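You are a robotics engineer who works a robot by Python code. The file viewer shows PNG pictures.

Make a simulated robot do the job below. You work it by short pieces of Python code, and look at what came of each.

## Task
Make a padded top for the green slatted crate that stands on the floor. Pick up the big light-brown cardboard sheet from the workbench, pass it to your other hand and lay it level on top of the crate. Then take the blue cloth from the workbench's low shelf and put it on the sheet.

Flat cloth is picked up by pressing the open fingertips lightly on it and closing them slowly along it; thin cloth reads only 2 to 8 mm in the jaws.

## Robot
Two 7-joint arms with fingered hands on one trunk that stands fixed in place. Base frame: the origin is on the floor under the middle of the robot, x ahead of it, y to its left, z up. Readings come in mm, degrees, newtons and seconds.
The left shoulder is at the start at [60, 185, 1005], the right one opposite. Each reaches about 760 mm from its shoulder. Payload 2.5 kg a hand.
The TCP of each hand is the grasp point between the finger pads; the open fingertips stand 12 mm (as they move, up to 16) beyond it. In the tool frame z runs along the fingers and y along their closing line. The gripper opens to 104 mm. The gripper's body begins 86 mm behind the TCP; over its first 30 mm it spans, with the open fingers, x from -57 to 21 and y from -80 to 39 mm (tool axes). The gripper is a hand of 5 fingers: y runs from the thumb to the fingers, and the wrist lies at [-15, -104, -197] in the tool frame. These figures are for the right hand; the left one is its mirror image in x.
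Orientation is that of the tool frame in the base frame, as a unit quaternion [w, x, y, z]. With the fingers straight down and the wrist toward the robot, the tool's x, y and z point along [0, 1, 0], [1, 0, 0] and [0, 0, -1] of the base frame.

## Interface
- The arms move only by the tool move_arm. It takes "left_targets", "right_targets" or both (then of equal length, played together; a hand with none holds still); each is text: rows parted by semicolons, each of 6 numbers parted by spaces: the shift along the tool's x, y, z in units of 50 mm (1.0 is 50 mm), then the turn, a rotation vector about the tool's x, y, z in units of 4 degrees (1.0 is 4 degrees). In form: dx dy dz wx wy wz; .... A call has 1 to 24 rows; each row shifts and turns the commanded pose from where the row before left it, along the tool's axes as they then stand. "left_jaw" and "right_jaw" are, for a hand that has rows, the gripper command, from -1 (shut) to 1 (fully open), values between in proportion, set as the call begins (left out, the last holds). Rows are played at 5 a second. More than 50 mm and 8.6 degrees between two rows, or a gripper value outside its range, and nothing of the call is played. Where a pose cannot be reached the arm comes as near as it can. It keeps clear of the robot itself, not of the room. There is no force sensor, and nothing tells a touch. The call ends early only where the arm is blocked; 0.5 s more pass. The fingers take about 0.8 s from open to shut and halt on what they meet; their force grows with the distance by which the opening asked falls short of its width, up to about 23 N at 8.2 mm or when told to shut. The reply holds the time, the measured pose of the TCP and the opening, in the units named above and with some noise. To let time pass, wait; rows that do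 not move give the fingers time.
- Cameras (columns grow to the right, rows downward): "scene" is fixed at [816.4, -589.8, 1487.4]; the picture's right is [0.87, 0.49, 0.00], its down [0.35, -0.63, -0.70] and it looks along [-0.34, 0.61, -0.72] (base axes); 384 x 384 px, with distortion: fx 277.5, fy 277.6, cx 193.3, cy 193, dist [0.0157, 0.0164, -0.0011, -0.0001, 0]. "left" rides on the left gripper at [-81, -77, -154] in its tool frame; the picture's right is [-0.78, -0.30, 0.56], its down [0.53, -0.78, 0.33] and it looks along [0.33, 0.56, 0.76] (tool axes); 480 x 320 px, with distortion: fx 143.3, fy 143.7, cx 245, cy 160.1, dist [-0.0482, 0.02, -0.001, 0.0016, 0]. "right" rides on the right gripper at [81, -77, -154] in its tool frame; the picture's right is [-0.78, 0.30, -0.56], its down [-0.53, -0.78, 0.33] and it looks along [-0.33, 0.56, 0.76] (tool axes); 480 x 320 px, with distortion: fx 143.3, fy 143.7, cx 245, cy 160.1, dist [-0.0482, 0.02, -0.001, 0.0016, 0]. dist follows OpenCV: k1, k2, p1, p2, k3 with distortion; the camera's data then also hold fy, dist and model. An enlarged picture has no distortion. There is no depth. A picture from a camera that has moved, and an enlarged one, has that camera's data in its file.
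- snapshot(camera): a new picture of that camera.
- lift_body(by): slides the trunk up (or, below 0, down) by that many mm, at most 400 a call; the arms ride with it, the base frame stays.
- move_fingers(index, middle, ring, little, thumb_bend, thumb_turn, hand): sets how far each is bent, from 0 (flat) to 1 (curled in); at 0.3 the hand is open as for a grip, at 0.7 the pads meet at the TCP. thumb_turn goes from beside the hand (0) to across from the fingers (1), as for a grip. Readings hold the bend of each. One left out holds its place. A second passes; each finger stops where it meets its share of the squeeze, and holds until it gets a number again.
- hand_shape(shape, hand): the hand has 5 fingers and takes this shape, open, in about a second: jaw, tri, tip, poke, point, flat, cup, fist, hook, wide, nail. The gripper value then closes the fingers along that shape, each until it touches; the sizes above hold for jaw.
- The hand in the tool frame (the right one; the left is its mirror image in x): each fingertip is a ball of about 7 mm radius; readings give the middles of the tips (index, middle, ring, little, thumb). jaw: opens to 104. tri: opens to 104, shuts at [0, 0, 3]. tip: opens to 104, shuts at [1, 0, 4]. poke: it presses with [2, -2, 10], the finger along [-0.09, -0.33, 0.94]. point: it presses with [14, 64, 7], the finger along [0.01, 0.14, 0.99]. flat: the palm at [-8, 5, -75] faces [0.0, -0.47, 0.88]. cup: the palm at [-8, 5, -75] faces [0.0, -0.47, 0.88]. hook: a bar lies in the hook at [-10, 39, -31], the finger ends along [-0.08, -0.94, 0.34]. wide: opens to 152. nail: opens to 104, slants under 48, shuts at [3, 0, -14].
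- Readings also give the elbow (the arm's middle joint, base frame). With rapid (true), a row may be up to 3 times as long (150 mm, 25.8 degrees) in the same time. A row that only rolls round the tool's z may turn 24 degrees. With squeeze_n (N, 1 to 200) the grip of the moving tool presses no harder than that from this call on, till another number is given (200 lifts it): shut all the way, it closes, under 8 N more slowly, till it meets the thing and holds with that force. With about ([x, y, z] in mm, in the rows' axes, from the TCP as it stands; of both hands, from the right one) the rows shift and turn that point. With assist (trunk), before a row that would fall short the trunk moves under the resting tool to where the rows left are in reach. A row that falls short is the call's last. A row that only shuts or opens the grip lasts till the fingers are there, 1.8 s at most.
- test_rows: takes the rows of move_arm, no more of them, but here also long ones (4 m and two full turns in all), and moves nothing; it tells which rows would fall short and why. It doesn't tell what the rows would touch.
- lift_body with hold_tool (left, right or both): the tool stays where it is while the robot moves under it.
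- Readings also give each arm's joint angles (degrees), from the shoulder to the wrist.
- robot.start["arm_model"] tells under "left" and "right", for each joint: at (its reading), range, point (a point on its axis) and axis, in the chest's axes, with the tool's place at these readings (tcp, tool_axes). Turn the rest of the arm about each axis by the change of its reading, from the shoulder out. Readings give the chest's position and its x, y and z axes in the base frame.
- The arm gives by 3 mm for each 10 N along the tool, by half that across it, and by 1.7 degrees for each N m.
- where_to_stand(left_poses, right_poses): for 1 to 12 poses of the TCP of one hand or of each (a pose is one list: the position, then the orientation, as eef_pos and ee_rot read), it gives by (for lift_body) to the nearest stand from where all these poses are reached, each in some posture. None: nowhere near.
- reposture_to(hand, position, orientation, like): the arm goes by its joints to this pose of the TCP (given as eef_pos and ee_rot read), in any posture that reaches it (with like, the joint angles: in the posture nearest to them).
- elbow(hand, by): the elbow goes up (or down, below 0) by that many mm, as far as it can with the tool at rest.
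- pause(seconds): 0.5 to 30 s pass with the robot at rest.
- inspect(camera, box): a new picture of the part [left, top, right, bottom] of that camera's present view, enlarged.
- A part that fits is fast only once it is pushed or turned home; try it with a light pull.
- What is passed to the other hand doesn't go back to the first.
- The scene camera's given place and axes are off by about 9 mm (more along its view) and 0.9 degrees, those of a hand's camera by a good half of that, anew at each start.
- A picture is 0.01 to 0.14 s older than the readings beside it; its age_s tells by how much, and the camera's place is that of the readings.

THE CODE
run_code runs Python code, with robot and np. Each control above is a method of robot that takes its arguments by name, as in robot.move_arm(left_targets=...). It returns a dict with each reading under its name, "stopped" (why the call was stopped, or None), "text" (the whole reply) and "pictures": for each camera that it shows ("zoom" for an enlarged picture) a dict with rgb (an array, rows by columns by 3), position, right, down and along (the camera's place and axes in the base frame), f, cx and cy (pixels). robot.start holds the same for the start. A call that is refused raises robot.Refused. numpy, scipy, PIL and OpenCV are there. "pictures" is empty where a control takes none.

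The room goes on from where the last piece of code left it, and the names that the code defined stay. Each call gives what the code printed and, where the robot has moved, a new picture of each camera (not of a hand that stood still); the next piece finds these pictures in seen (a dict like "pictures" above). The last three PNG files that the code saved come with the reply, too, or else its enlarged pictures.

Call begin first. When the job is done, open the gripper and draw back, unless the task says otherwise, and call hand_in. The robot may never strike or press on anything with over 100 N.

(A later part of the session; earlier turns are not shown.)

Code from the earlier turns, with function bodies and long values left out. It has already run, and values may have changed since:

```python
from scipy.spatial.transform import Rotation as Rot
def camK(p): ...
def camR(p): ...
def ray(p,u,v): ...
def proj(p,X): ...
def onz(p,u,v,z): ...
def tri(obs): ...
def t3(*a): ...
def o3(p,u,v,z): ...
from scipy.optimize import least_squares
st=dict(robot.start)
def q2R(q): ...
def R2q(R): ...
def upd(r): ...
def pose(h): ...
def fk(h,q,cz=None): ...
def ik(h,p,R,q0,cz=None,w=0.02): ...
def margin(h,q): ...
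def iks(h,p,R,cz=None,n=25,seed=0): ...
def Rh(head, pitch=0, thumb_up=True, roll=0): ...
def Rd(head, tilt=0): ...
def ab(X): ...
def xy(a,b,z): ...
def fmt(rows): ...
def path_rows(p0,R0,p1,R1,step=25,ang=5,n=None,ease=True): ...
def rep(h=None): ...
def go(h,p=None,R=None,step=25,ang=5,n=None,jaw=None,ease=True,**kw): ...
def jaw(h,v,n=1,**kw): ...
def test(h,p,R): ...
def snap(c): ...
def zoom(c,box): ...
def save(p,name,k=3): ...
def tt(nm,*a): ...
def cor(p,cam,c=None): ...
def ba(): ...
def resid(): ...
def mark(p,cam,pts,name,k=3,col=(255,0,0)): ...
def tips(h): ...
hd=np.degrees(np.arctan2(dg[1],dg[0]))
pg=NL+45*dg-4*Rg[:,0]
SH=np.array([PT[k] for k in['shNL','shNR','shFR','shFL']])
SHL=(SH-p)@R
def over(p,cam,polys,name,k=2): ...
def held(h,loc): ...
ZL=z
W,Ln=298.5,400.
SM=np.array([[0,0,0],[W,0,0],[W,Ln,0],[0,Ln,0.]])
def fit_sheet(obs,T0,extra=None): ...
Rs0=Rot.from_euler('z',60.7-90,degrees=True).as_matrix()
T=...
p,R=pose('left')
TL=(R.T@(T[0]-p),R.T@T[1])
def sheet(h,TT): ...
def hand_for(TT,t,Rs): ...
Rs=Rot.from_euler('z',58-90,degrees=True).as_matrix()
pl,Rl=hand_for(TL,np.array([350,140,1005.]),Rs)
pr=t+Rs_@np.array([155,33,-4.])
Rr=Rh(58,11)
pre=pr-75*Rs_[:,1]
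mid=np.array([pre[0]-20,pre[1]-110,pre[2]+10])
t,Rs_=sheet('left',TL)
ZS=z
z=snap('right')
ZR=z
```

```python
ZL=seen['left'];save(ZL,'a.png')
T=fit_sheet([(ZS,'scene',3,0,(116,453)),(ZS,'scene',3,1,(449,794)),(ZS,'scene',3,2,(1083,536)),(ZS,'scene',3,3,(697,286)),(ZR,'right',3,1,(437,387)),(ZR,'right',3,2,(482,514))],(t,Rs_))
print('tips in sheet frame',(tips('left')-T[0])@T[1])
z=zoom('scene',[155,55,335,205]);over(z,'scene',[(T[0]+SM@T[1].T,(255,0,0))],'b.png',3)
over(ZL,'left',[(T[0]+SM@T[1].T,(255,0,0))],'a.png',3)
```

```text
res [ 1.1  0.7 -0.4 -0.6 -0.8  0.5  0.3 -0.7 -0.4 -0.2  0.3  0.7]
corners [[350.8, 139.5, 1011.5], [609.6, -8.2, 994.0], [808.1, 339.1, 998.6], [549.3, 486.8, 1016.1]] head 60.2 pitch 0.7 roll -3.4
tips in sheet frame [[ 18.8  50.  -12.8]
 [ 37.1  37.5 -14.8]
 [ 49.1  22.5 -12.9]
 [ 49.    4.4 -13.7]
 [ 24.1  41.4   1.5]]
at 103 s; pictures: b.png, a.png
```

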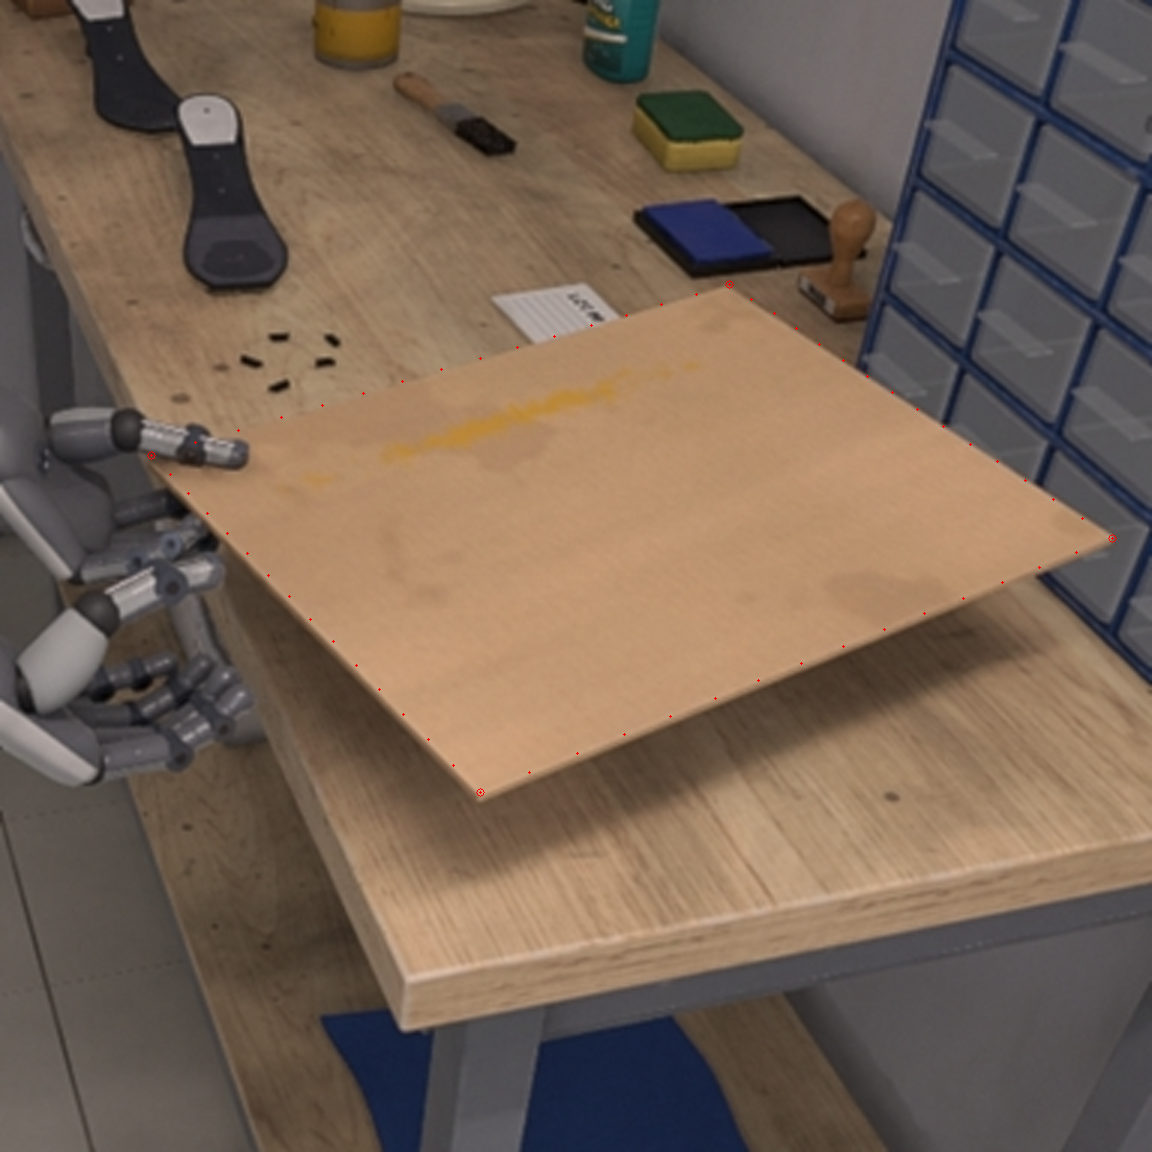

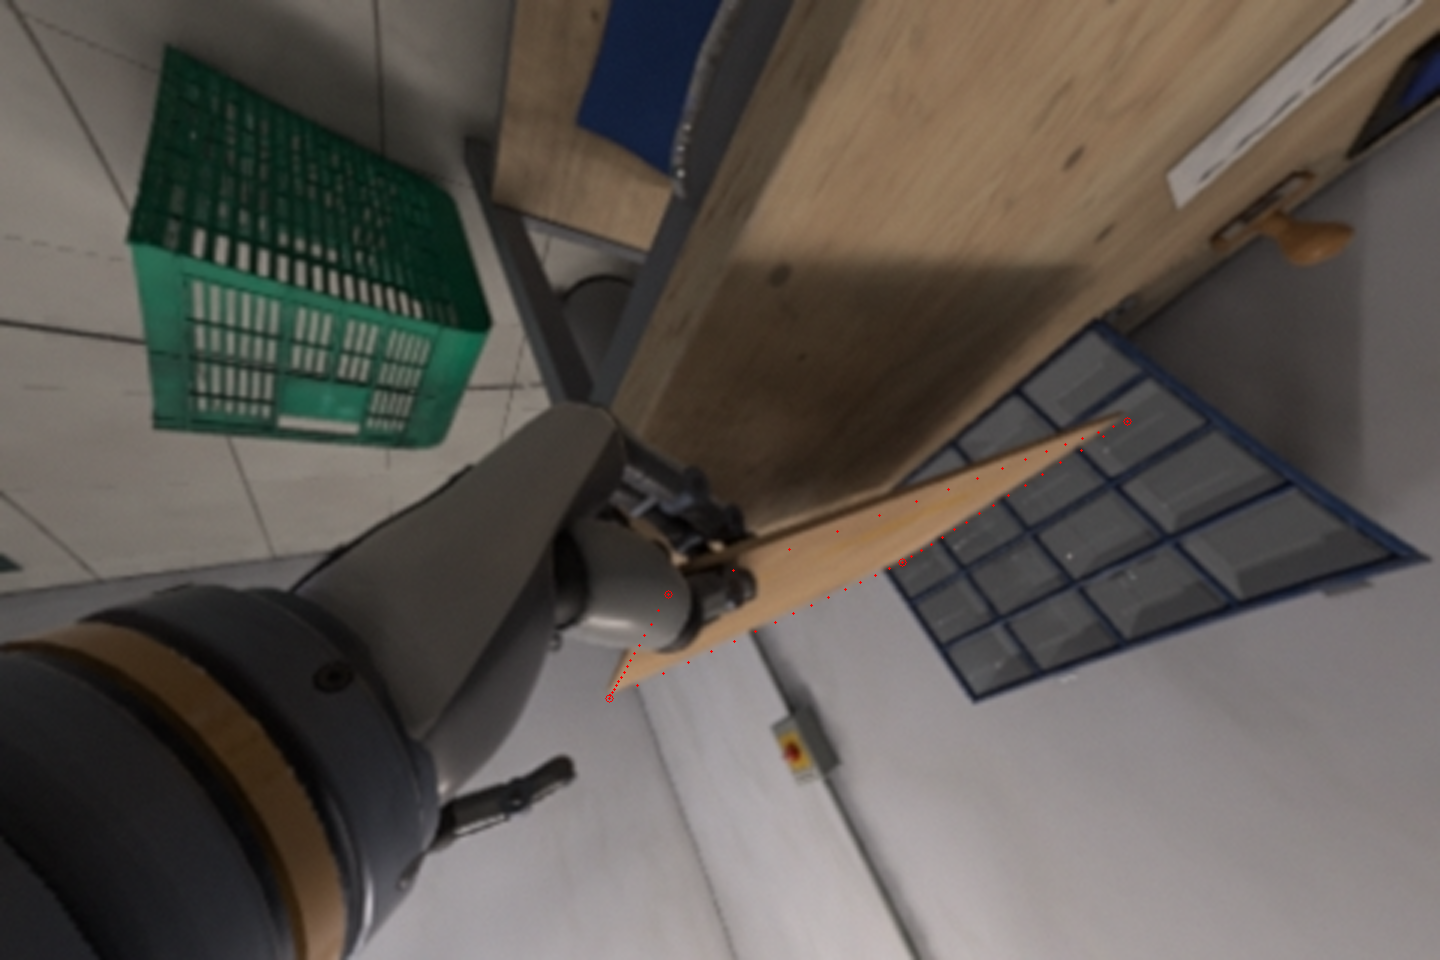

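```python
Rr=T[1]@Rh(90,11);pr=T[0]+T[1]@np.array([152,35,-8.]);print(pr)
go('right',pr-65*T[1][:,1],Rr,step=10,ang=2)
print(test('right',pr,Rr))
go('right',pr,Rr,step=12);rep()
print('tips in sheet frame',(tips('right')-T[0])@T[1])
z=zoom('scene',[160,95,240,175]);save(z,'a.png',2)
z=zoom('right',[130,100,330,260]);save(z,'b.png',2)
```

```text
[499.6  95.  995. ]
every row is in reach
right fingertips at the last pose, as now bent (base frame): [[510.0, 103.0, 961.0], [495.0, 111.0, 961.0], [479.0, 116.0, 960.0], [460.0, 114.0, 957.0], [501.0, 91.0, 1030.0]]
left p [ 391.6  162.  1000.9] z [0.916, 0.353, 0.19] y [0.151, 0.136, -0.979] w 0.0 q [ -3.7  20.6 -54.8  96.1 -57.4 -74.5 -87.6] elb [54.0, 265.4, 1139.9]
right p [499.6  95.2 995.1] z [0.492, 0.847, 0.202] y [0.051, 0.203, -0.978] w 56.9 q [ 34.1  15.2 -70.4  58.6 -51.6  15.3 -90.4] elb [214.3, -236.6, 1184.0]
chest 1400.6 stopped None t 106.4
tips in sheet frame [[158.   46.1 -41.3]
 [140.7  46.  -42.8]
 [124.7  41.8 -44.4]
 [110.3  30.7 -48. ]
 [150.8  30.7  27.5]]
at 106 s; pictures: scene, right, a.png, b.png
```

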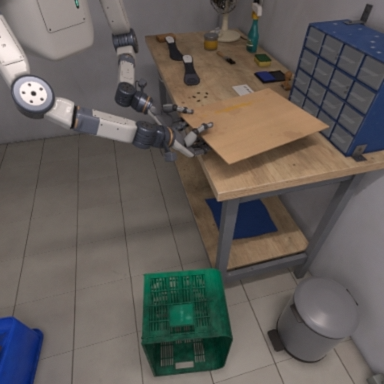

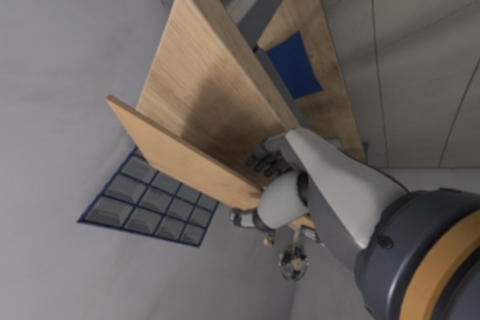

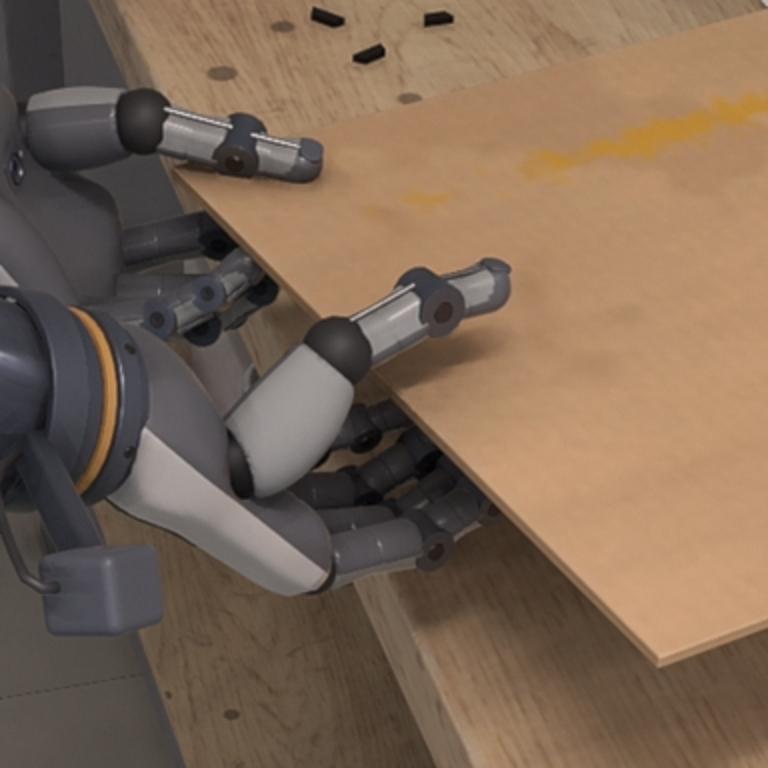

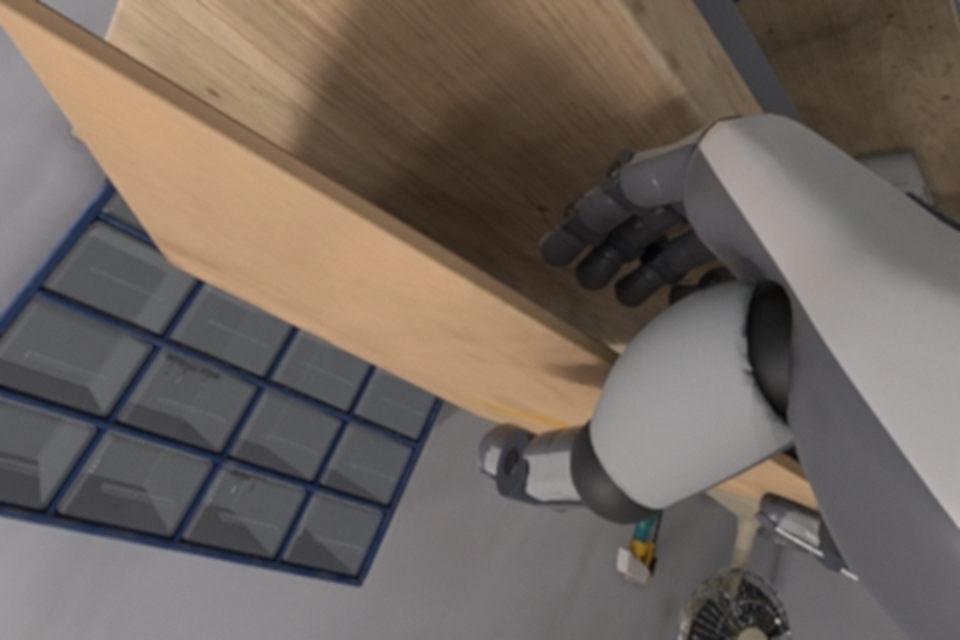

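```python
r=jaw('right',-0.6,n=3);rep('right')
r=jaw('right',-1,n=5);rep();print(st['right_bend'],st['right_fingertips'],st['left_fingertips'])
z=zoom('scene',[160,95,240,175]);save(z,'a.png',2)
z=zoom('right',[130,100,330,260]);save(z,'b.png',2)
```

```text
right p [499.7  95.2 995.1] z [0.496, 0.846, 0.196] y [0.049, 0.198, -0.979] w 20.3 q [ 34.2  15.2 -70.5  58.5 -51.6  15.3 -90.3] elb [214.6, -235.6, 1184.4]
chest 1400.6 stopped None t 107.8
left p [ 391.6  161.9 1001.3] z [0.916, 0.354, 0.19] y [0.15, 0.138, -0.979] w 0.0 q [ -3.7  20.6 -54.8  96.1 -57.5 -74.5 -87.6] elb [54.0, 265.4, 1139.9]
right p [500.4  95.3 995.2] z [0.493, 0.848, 0.195] y [0.053, 0.194, -0.98] w 0.0 q [ 34.3  15.2 -70.7  58.5 -51.8  15.  -90.3] elb [215.8, -237.3, 1186.3]
chest 1400.6 stopped None t 109.6
[0.7, 0.7, 0.71, 0.72, 0.69, 1.0] [[2.4, 4.0, 3.8], [-9.5, 5.2, 3.7], [-27.6, 4.0, 0.9], [-43.6, 1.4, -11.4], [-0.4, -10.2, 2.6]] [[-7.3, 4.6, 4.0], [11.1, 5.1, 4.0], [29.2, 2.3, 0.0], [42.0, 1.5, -12.8], [-0.2, -10.2, 3.2]]
at 110 s; pictures: scene, right, a.png, b.png
```

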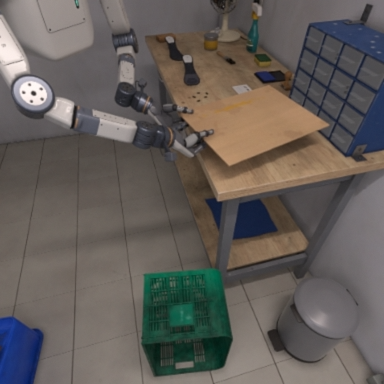

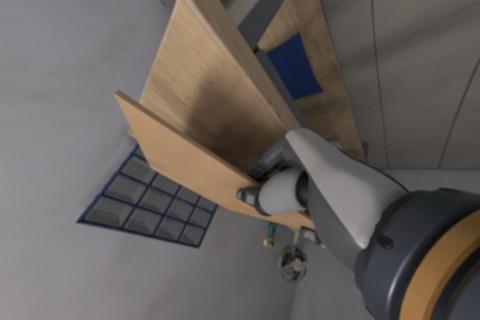

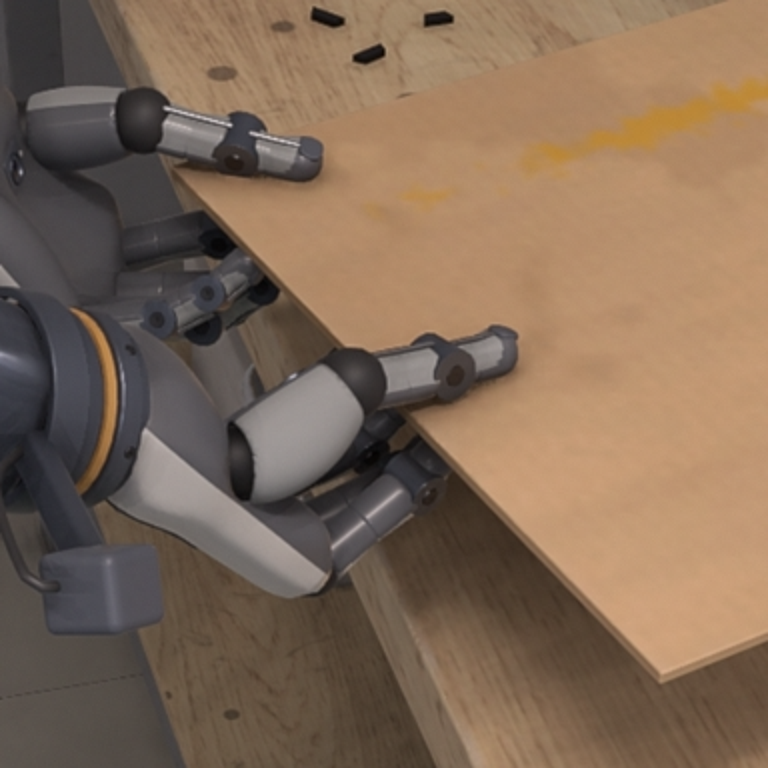

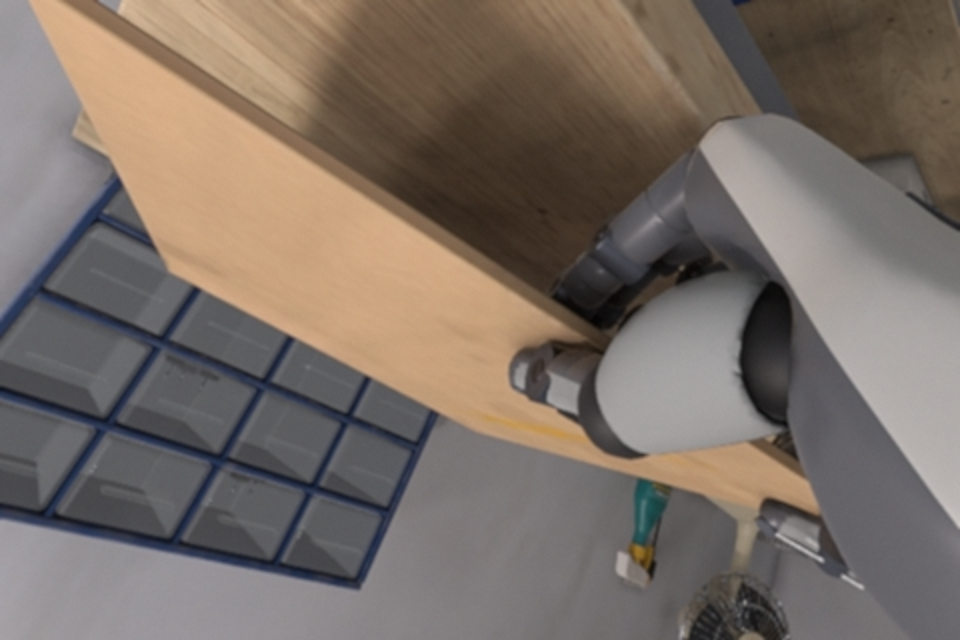

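```python
upd(robot.pause(seconds=1))
r=jaw('left',-0.6,n=4);r=jaw('left',0.0,n=5);rep();print(st['right_bend'],st['right_fingertips'])
z=zoom('scene',[160,55,340,205]);save(z,'a.png',3);ZS=z
z=snap('right');save(z,'b.png',3);ZR=z
z=snap('left');save(z,'c.png',3);ZL=z
```

```text
left p [ 391.4  161.8 1001.2] z [0.917, 0.351, 0.191] y [0.151, 0.139, -0.979] w 51.4 q [ -3.8  20.6 -54.8  96.2 -57.5 -74.5 -87.6] elb [54.0, 265.4, 1139.9]
right p [500.1  95.7 995.2] z [0.492, 0.848, 0.195] y [0.049, 0.196, -0.979] w 0.0 q [ 34.3  15.2 -70.8  58.5 -51.7  15.  -90. ] elb [214.4, -241.6, 1186.1]
chest 1400.6 stopped None t 114.4
[0.7, 0.71, 0.72, 0.72, 0.69, 1.0] [[4.4, 5.5, 3.7], [-9.9, 4.9, 3.4], [-27.6, 2.5, -1.1], [-42.5, 2.1, -11.9], [0.0, -9.5, 2.9]]
at 114 s; pictures: scene, left, a.png, b.png, c.png
```

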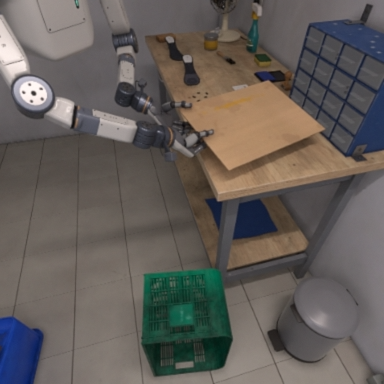

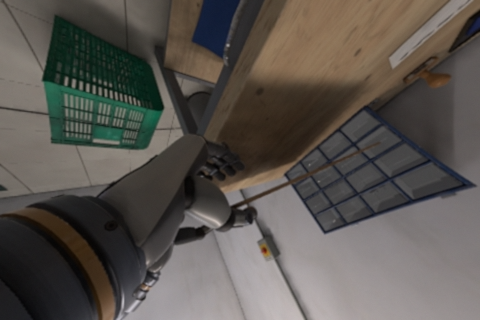

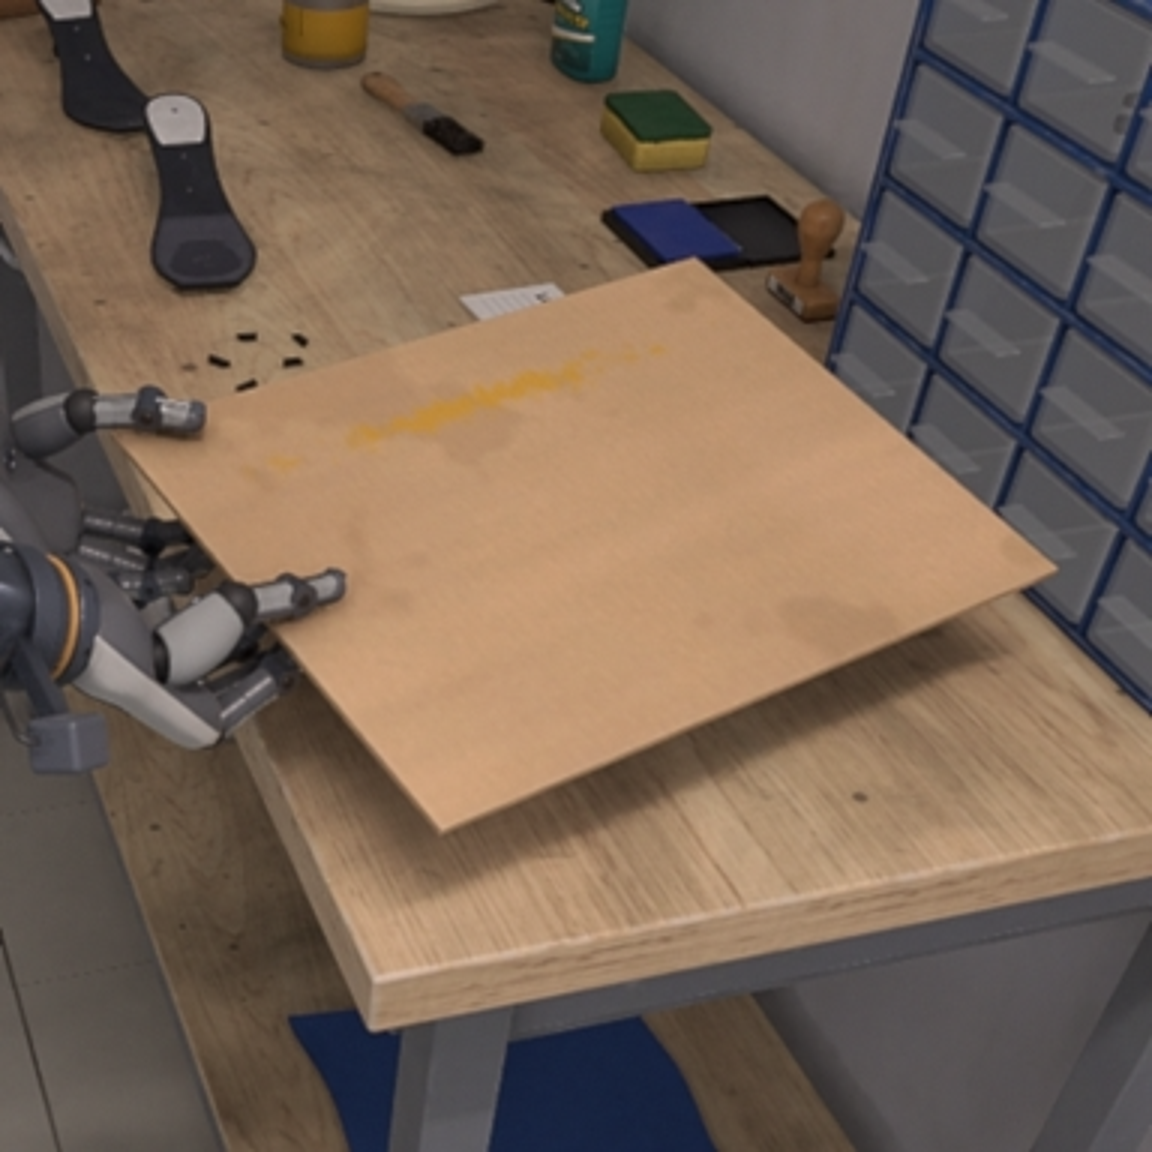

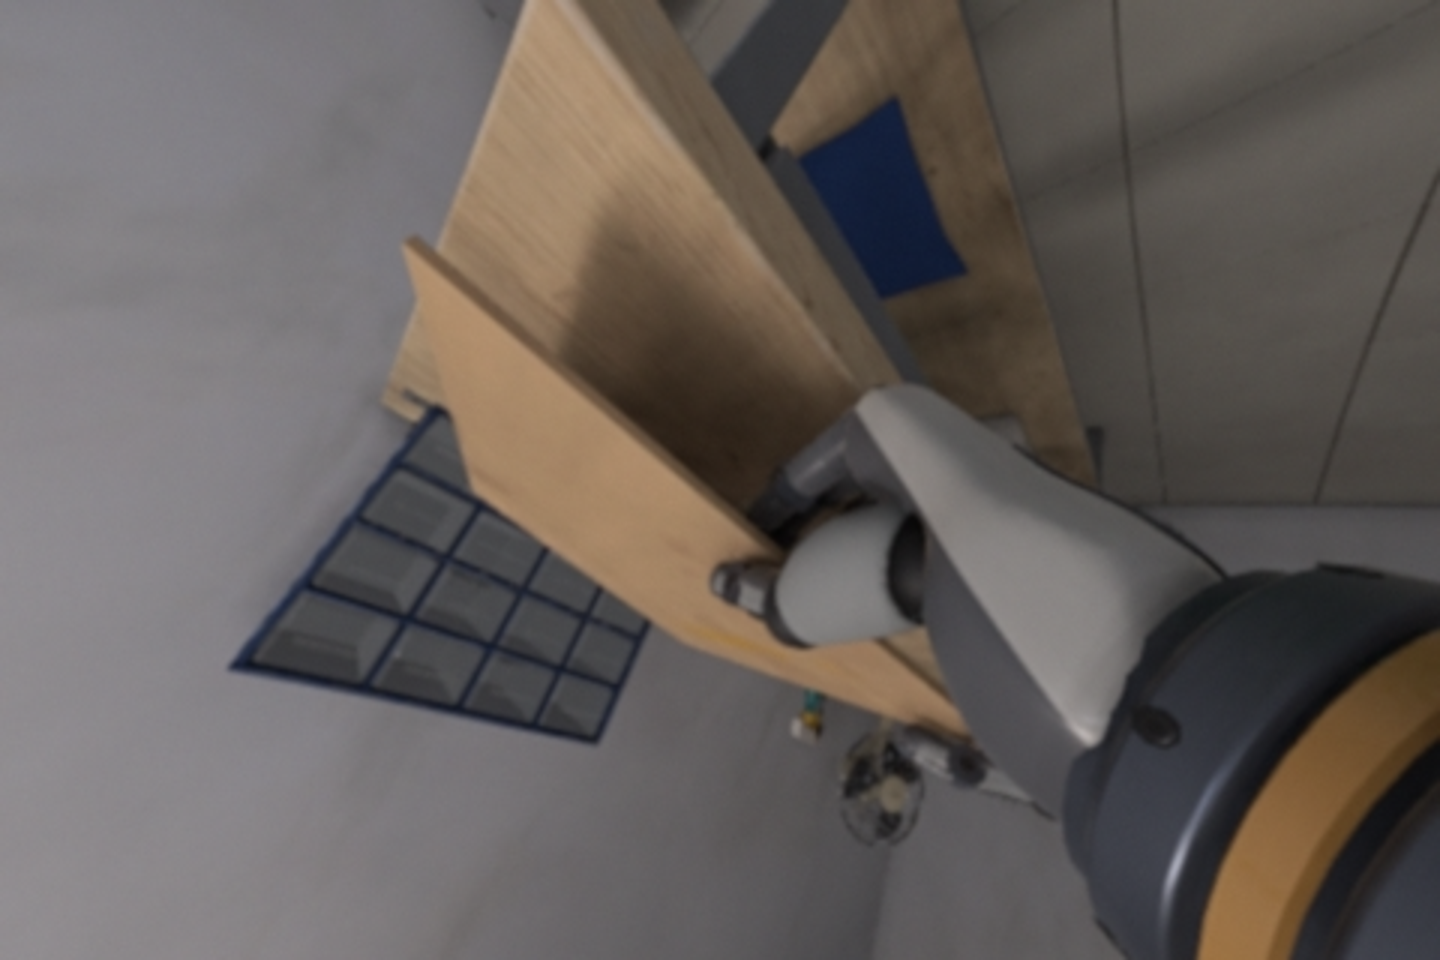

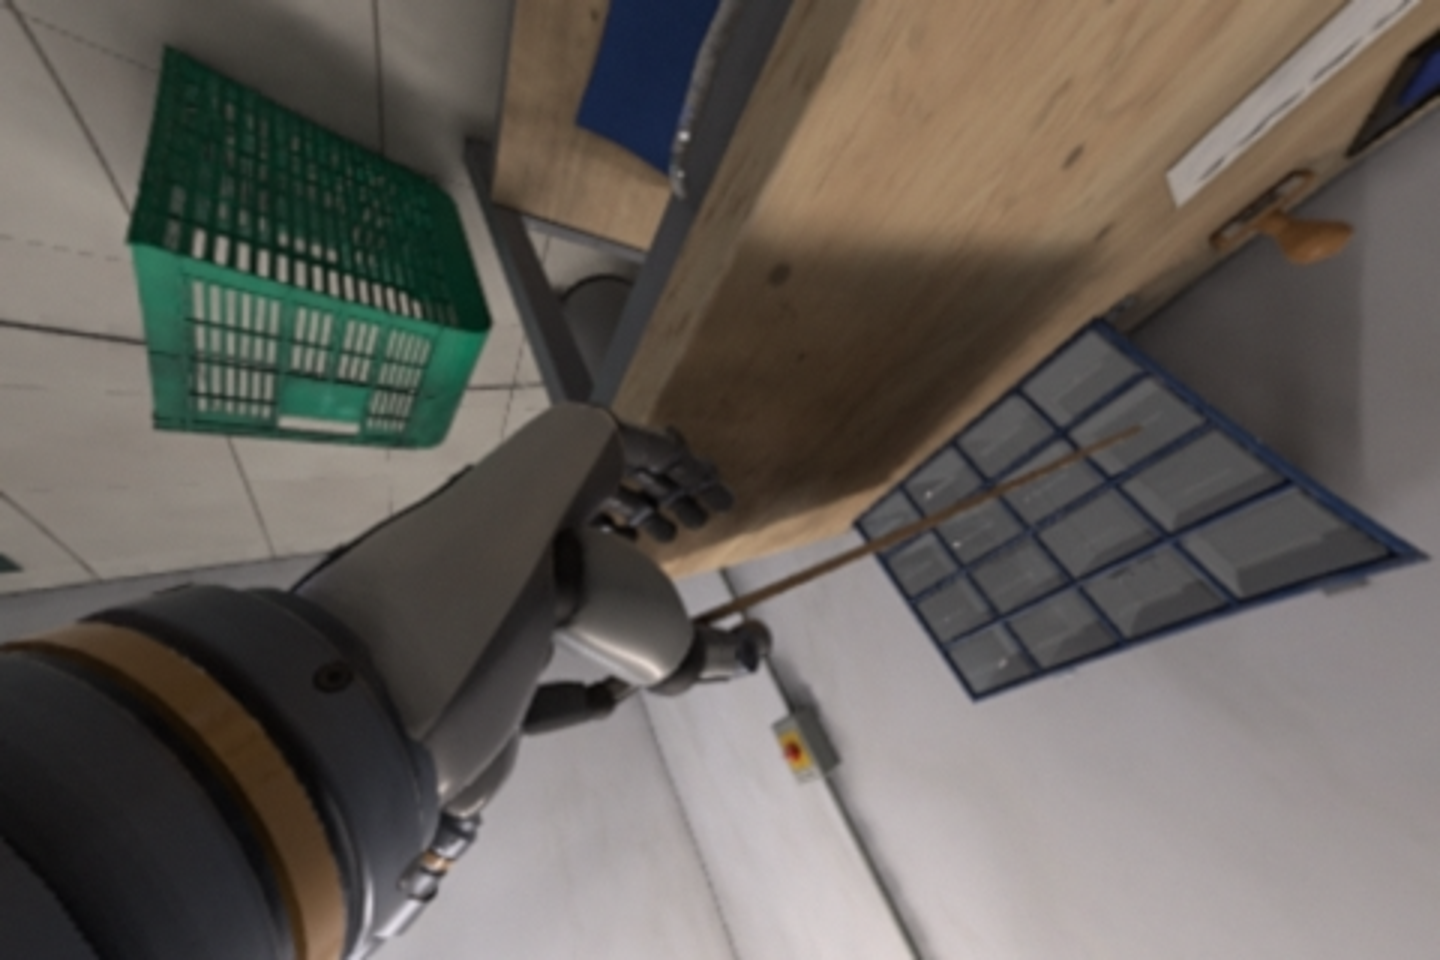

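```python
r=jaw('left',0.5,n=6);upd(robot.pause(seconds=1));print(st['right_bend'],st['right_fingertips'])
z=zoom('scene',[160,55,340,205]);save(z,'a.png',3);ZS=z
z=snap('right');save(z,'b.png',3);ZR=z
z=snap('left');save(z,'c.png',3);ZL=z
```

```text
[0.7, 0.71, 0.71, 0.72, 0.69, 1.0] [[6.8, 5.9, 3.8], [-11.5, 4.5, 4.1], [-27.8, 2.0, 0.3], [-42.5, 2.1, -11.9], [0.5, -9.0, 3.3]]
at 117 s; pictures: scene, left, a.png, b.png, c.png
```

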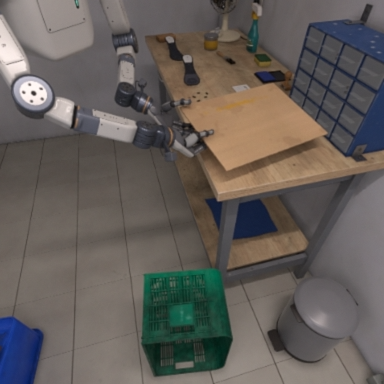

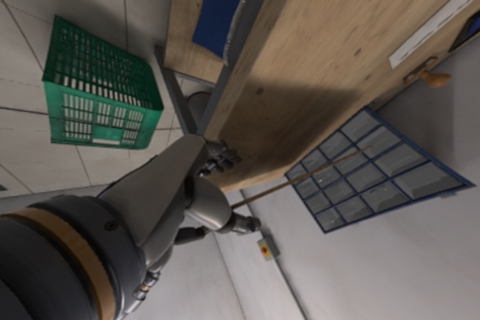

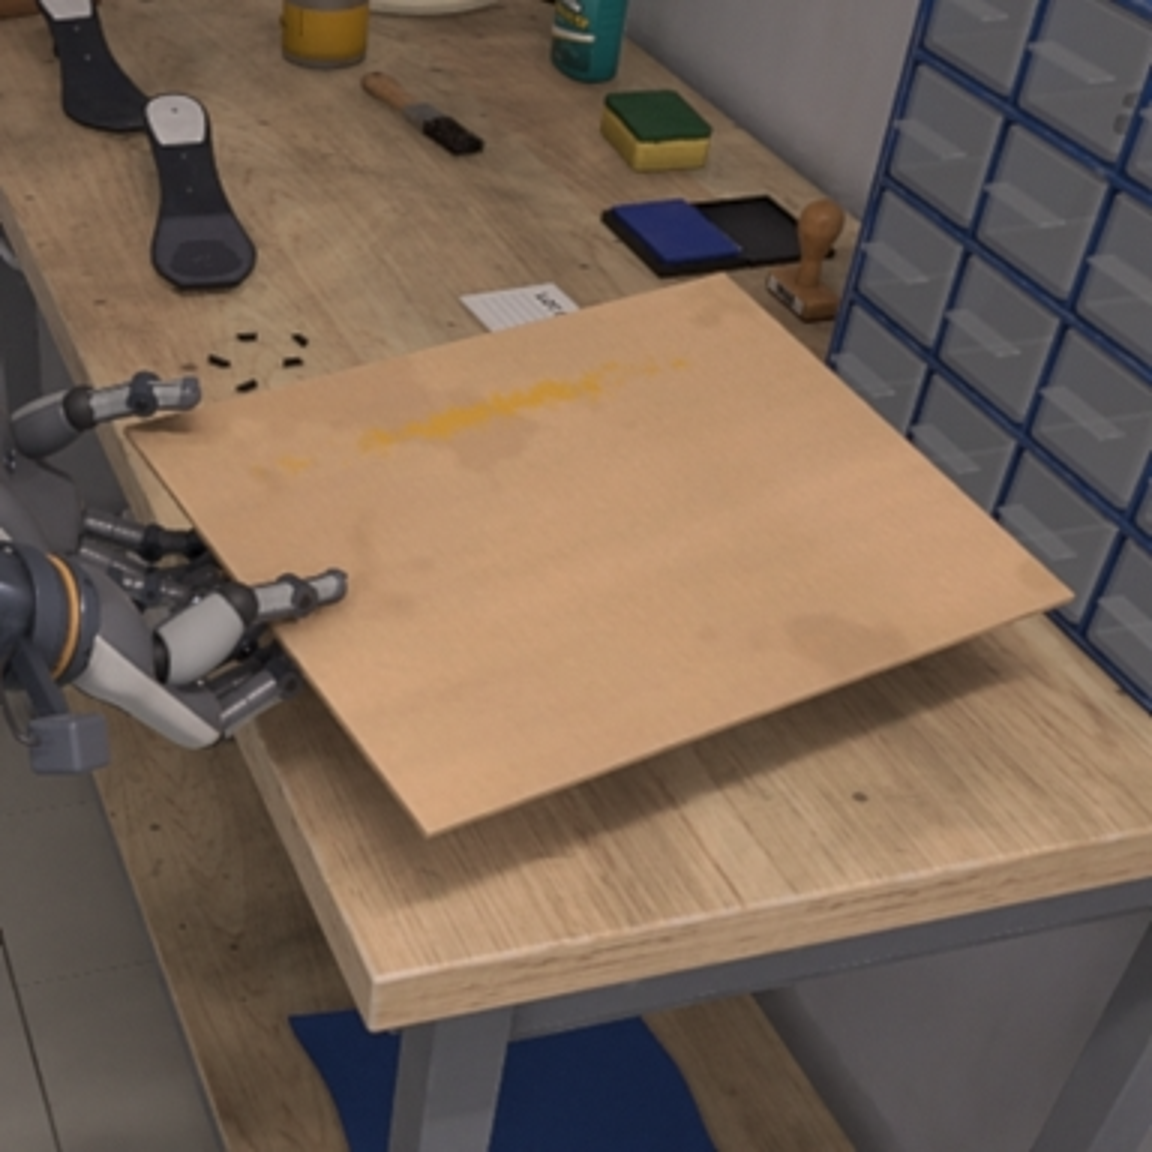

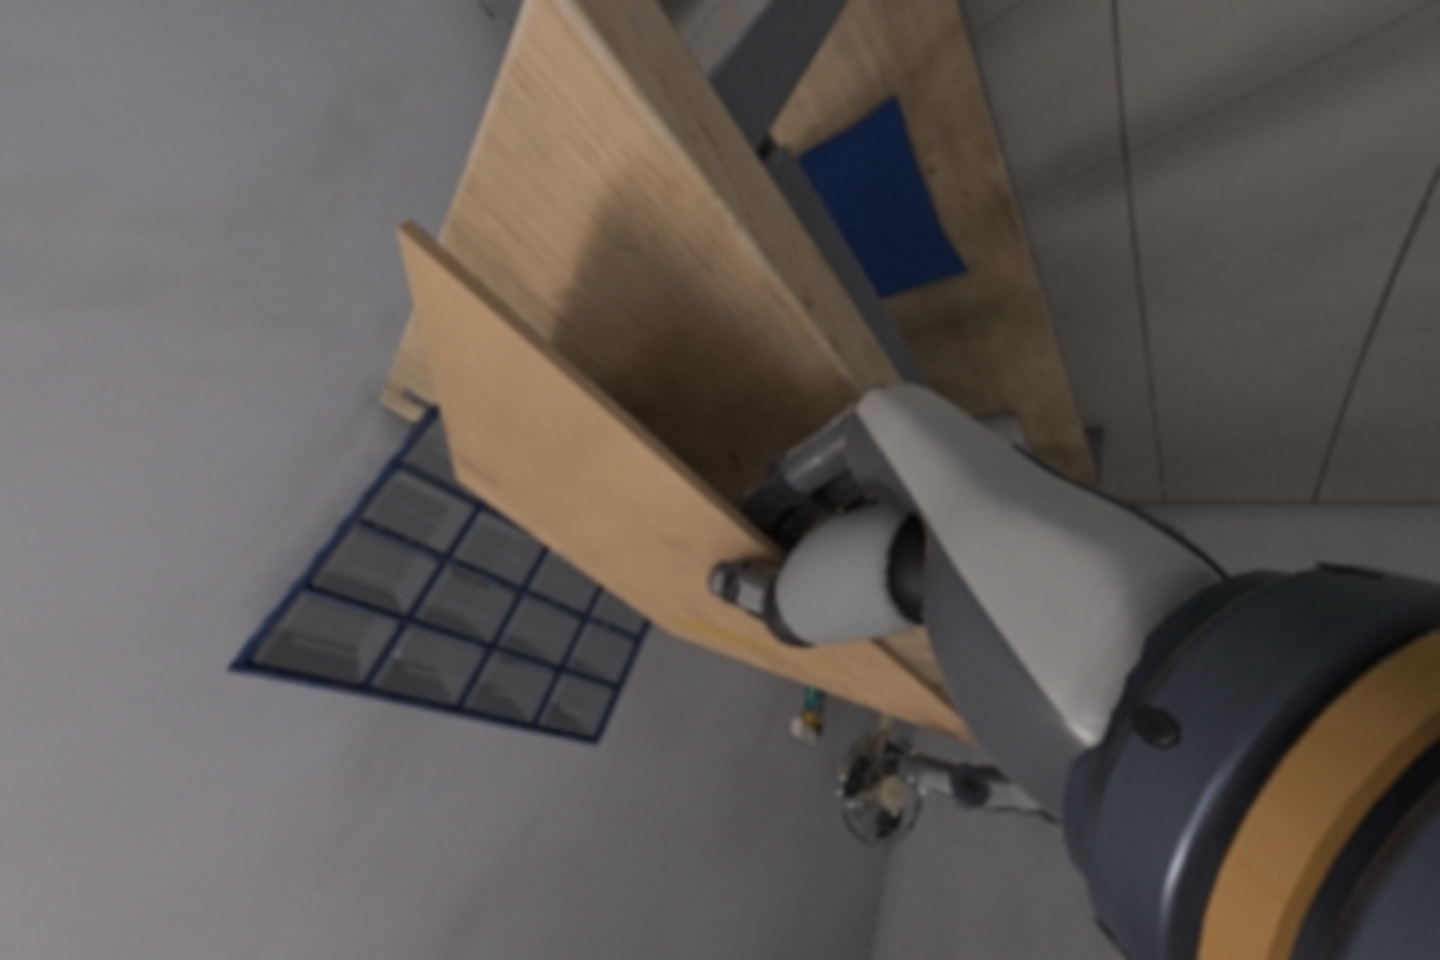

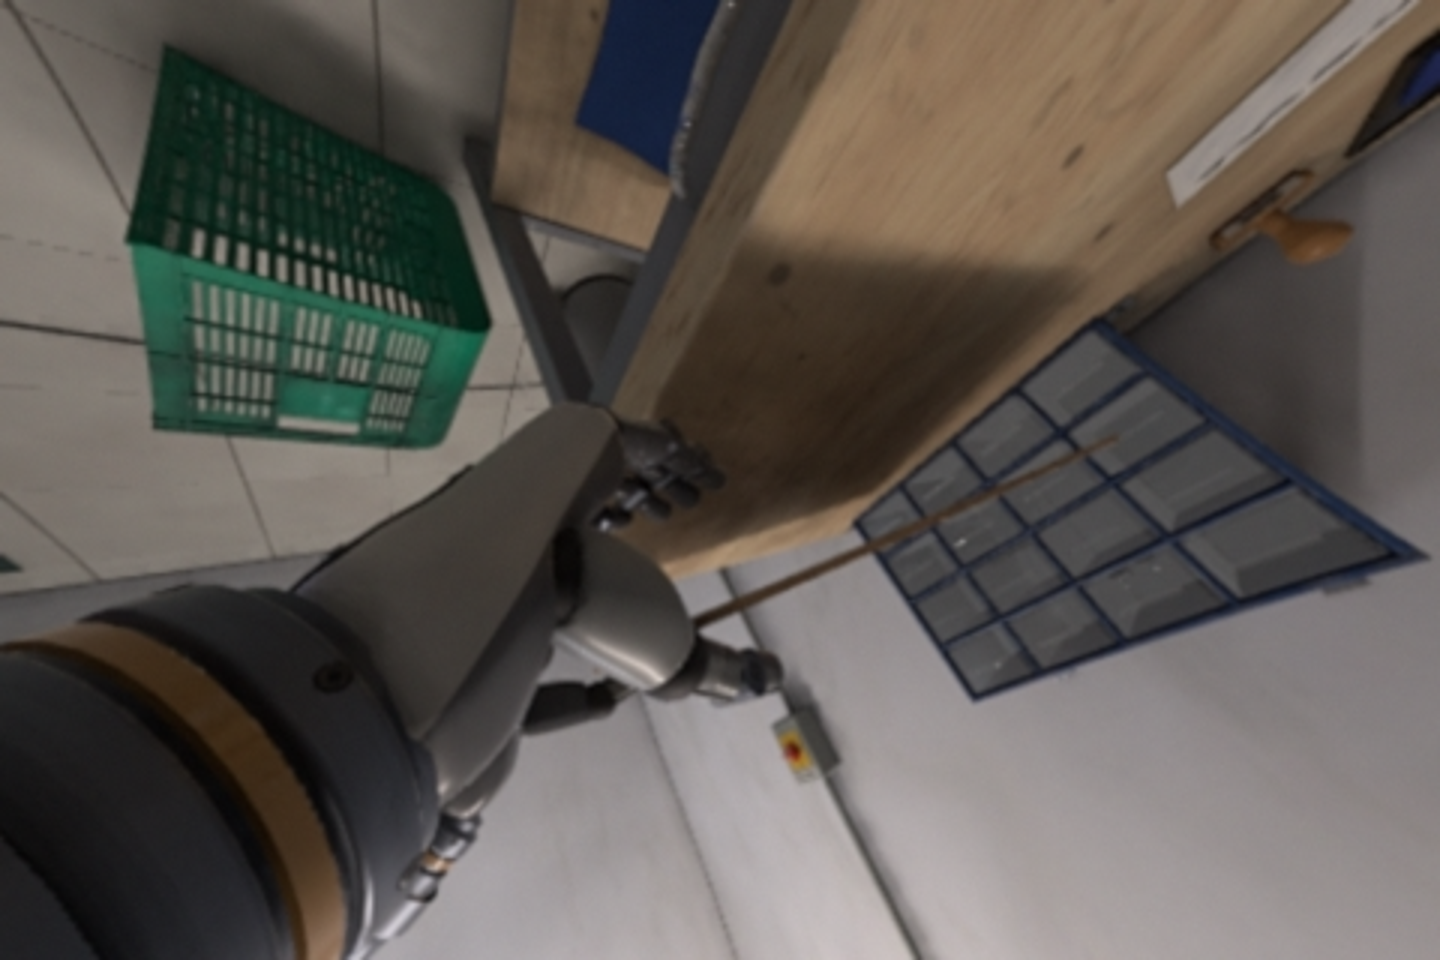

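```python
def pinch_prior(h):
    tp=tips(h)
    def ex(t,R):
        L=(tp-t)@R
        return np.array([(0.5*L[4,2]+0.25*(L[0,2]+L[1,2])+2.2)/0.7])
    return ex
T=fit_sheet([(ZS,'scene',3,0,(124,428)),(ZS,'scene',3,1,(427,832)),(ZS,'scene',3,2,(1075,595)),(ZS,'scene',3,3,(724,272)),(ZR,'right',3,1,(397,229)),(ZR,'right',3,2,(456,477)),(ZL,'left',3,3,(1118,440))],T,pinch_prior('right'))
p,R=pose('right');TR=(R.T@(T[0]-p),R.T@T[1]);print('tips in sheet frame',(tips('right')-T[0])@T[1])
pl,Rl=pose('left');tgt=pl+np.array([-75,15,5.]);print(test('left',tgt,Rl))
go('left',tgt,Rl,step=25);rep('left')
# level about the TCP
n=T[1][:,2];ax=np.cross(n,[0,0,1.]);Rc=Rot.from_rotvec(ax/np.linalg.norm(ax)*np.arccos(n[2])).as_matrix()
go('right',p+[0,0,5],Rc@R,ang=1.5);rep('right')
t,Rs_=sheet('right',TR)
z=zoom('scene',[160,55,340,205]);over(z,'scene',[(t+SM@Rs_.T,(255,0,0))],'a.png',3);ZS=z
z=snap('right');over(z,'right',[(t+SM@Rs_.T,(255,0,0))],'b.png',3);ZR=z
```

```text
res [ 0.9 -0.  -0.  -0.3 -1.  -0.1  0.2  0.8 -0.1 -0.2 -0.2  0.6  0.6  0.8  0.1]
corners [[354.5, 141.8, 1027.1], [604.1, -12.9, 973.0], [814.8, 327.1, 973.3], [565.3, 481.7, 1027.5]] head 58.2 pitch 0.0 roll -10.4
tips in sheet frame [[158.4  42.7  -8.7]
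 [140.1  42.   -9.6]
 [123.8  37.2  -9.9]
 [110.   24.7 -14.1]
 [150.4  39.1   4.9]]
every row is in reach
left fingertips at the last pose, as now bent (base frame): [[325.0, 189.0, 963.0], [331.0, 173.0, 962.0], [334.0, 156.0, 960.0], [326.0, 138.0, 956.0], [312.0, 170.0, 1053.0]]
left p [ 317.3  176.3 1008.3] z [0.917, 0.35, 0.19] y [0.151, 0.136, -0.979] w 79.0 q [-14.8  27.3 -57.7 105.7 -64.6 -79.2 -83. ] elb [8.0, 296.8, 1159.2]
chest 1400.6 stopped None t 118.6
right p [ 501.2   95.5 1000.6] z [0.471, 0.863, 0.183] y [0.196, 0.1, -0.975] w 0.0 q [ 35.2  16.6 -74.7  62.5 -56.2   6.5 -91.6] elb [216.4, -244.2, 1188.1]
chest 1400.6 stopped None t 121.0
at 121 s; pictures: scene, right, left, a.png, b.png
```

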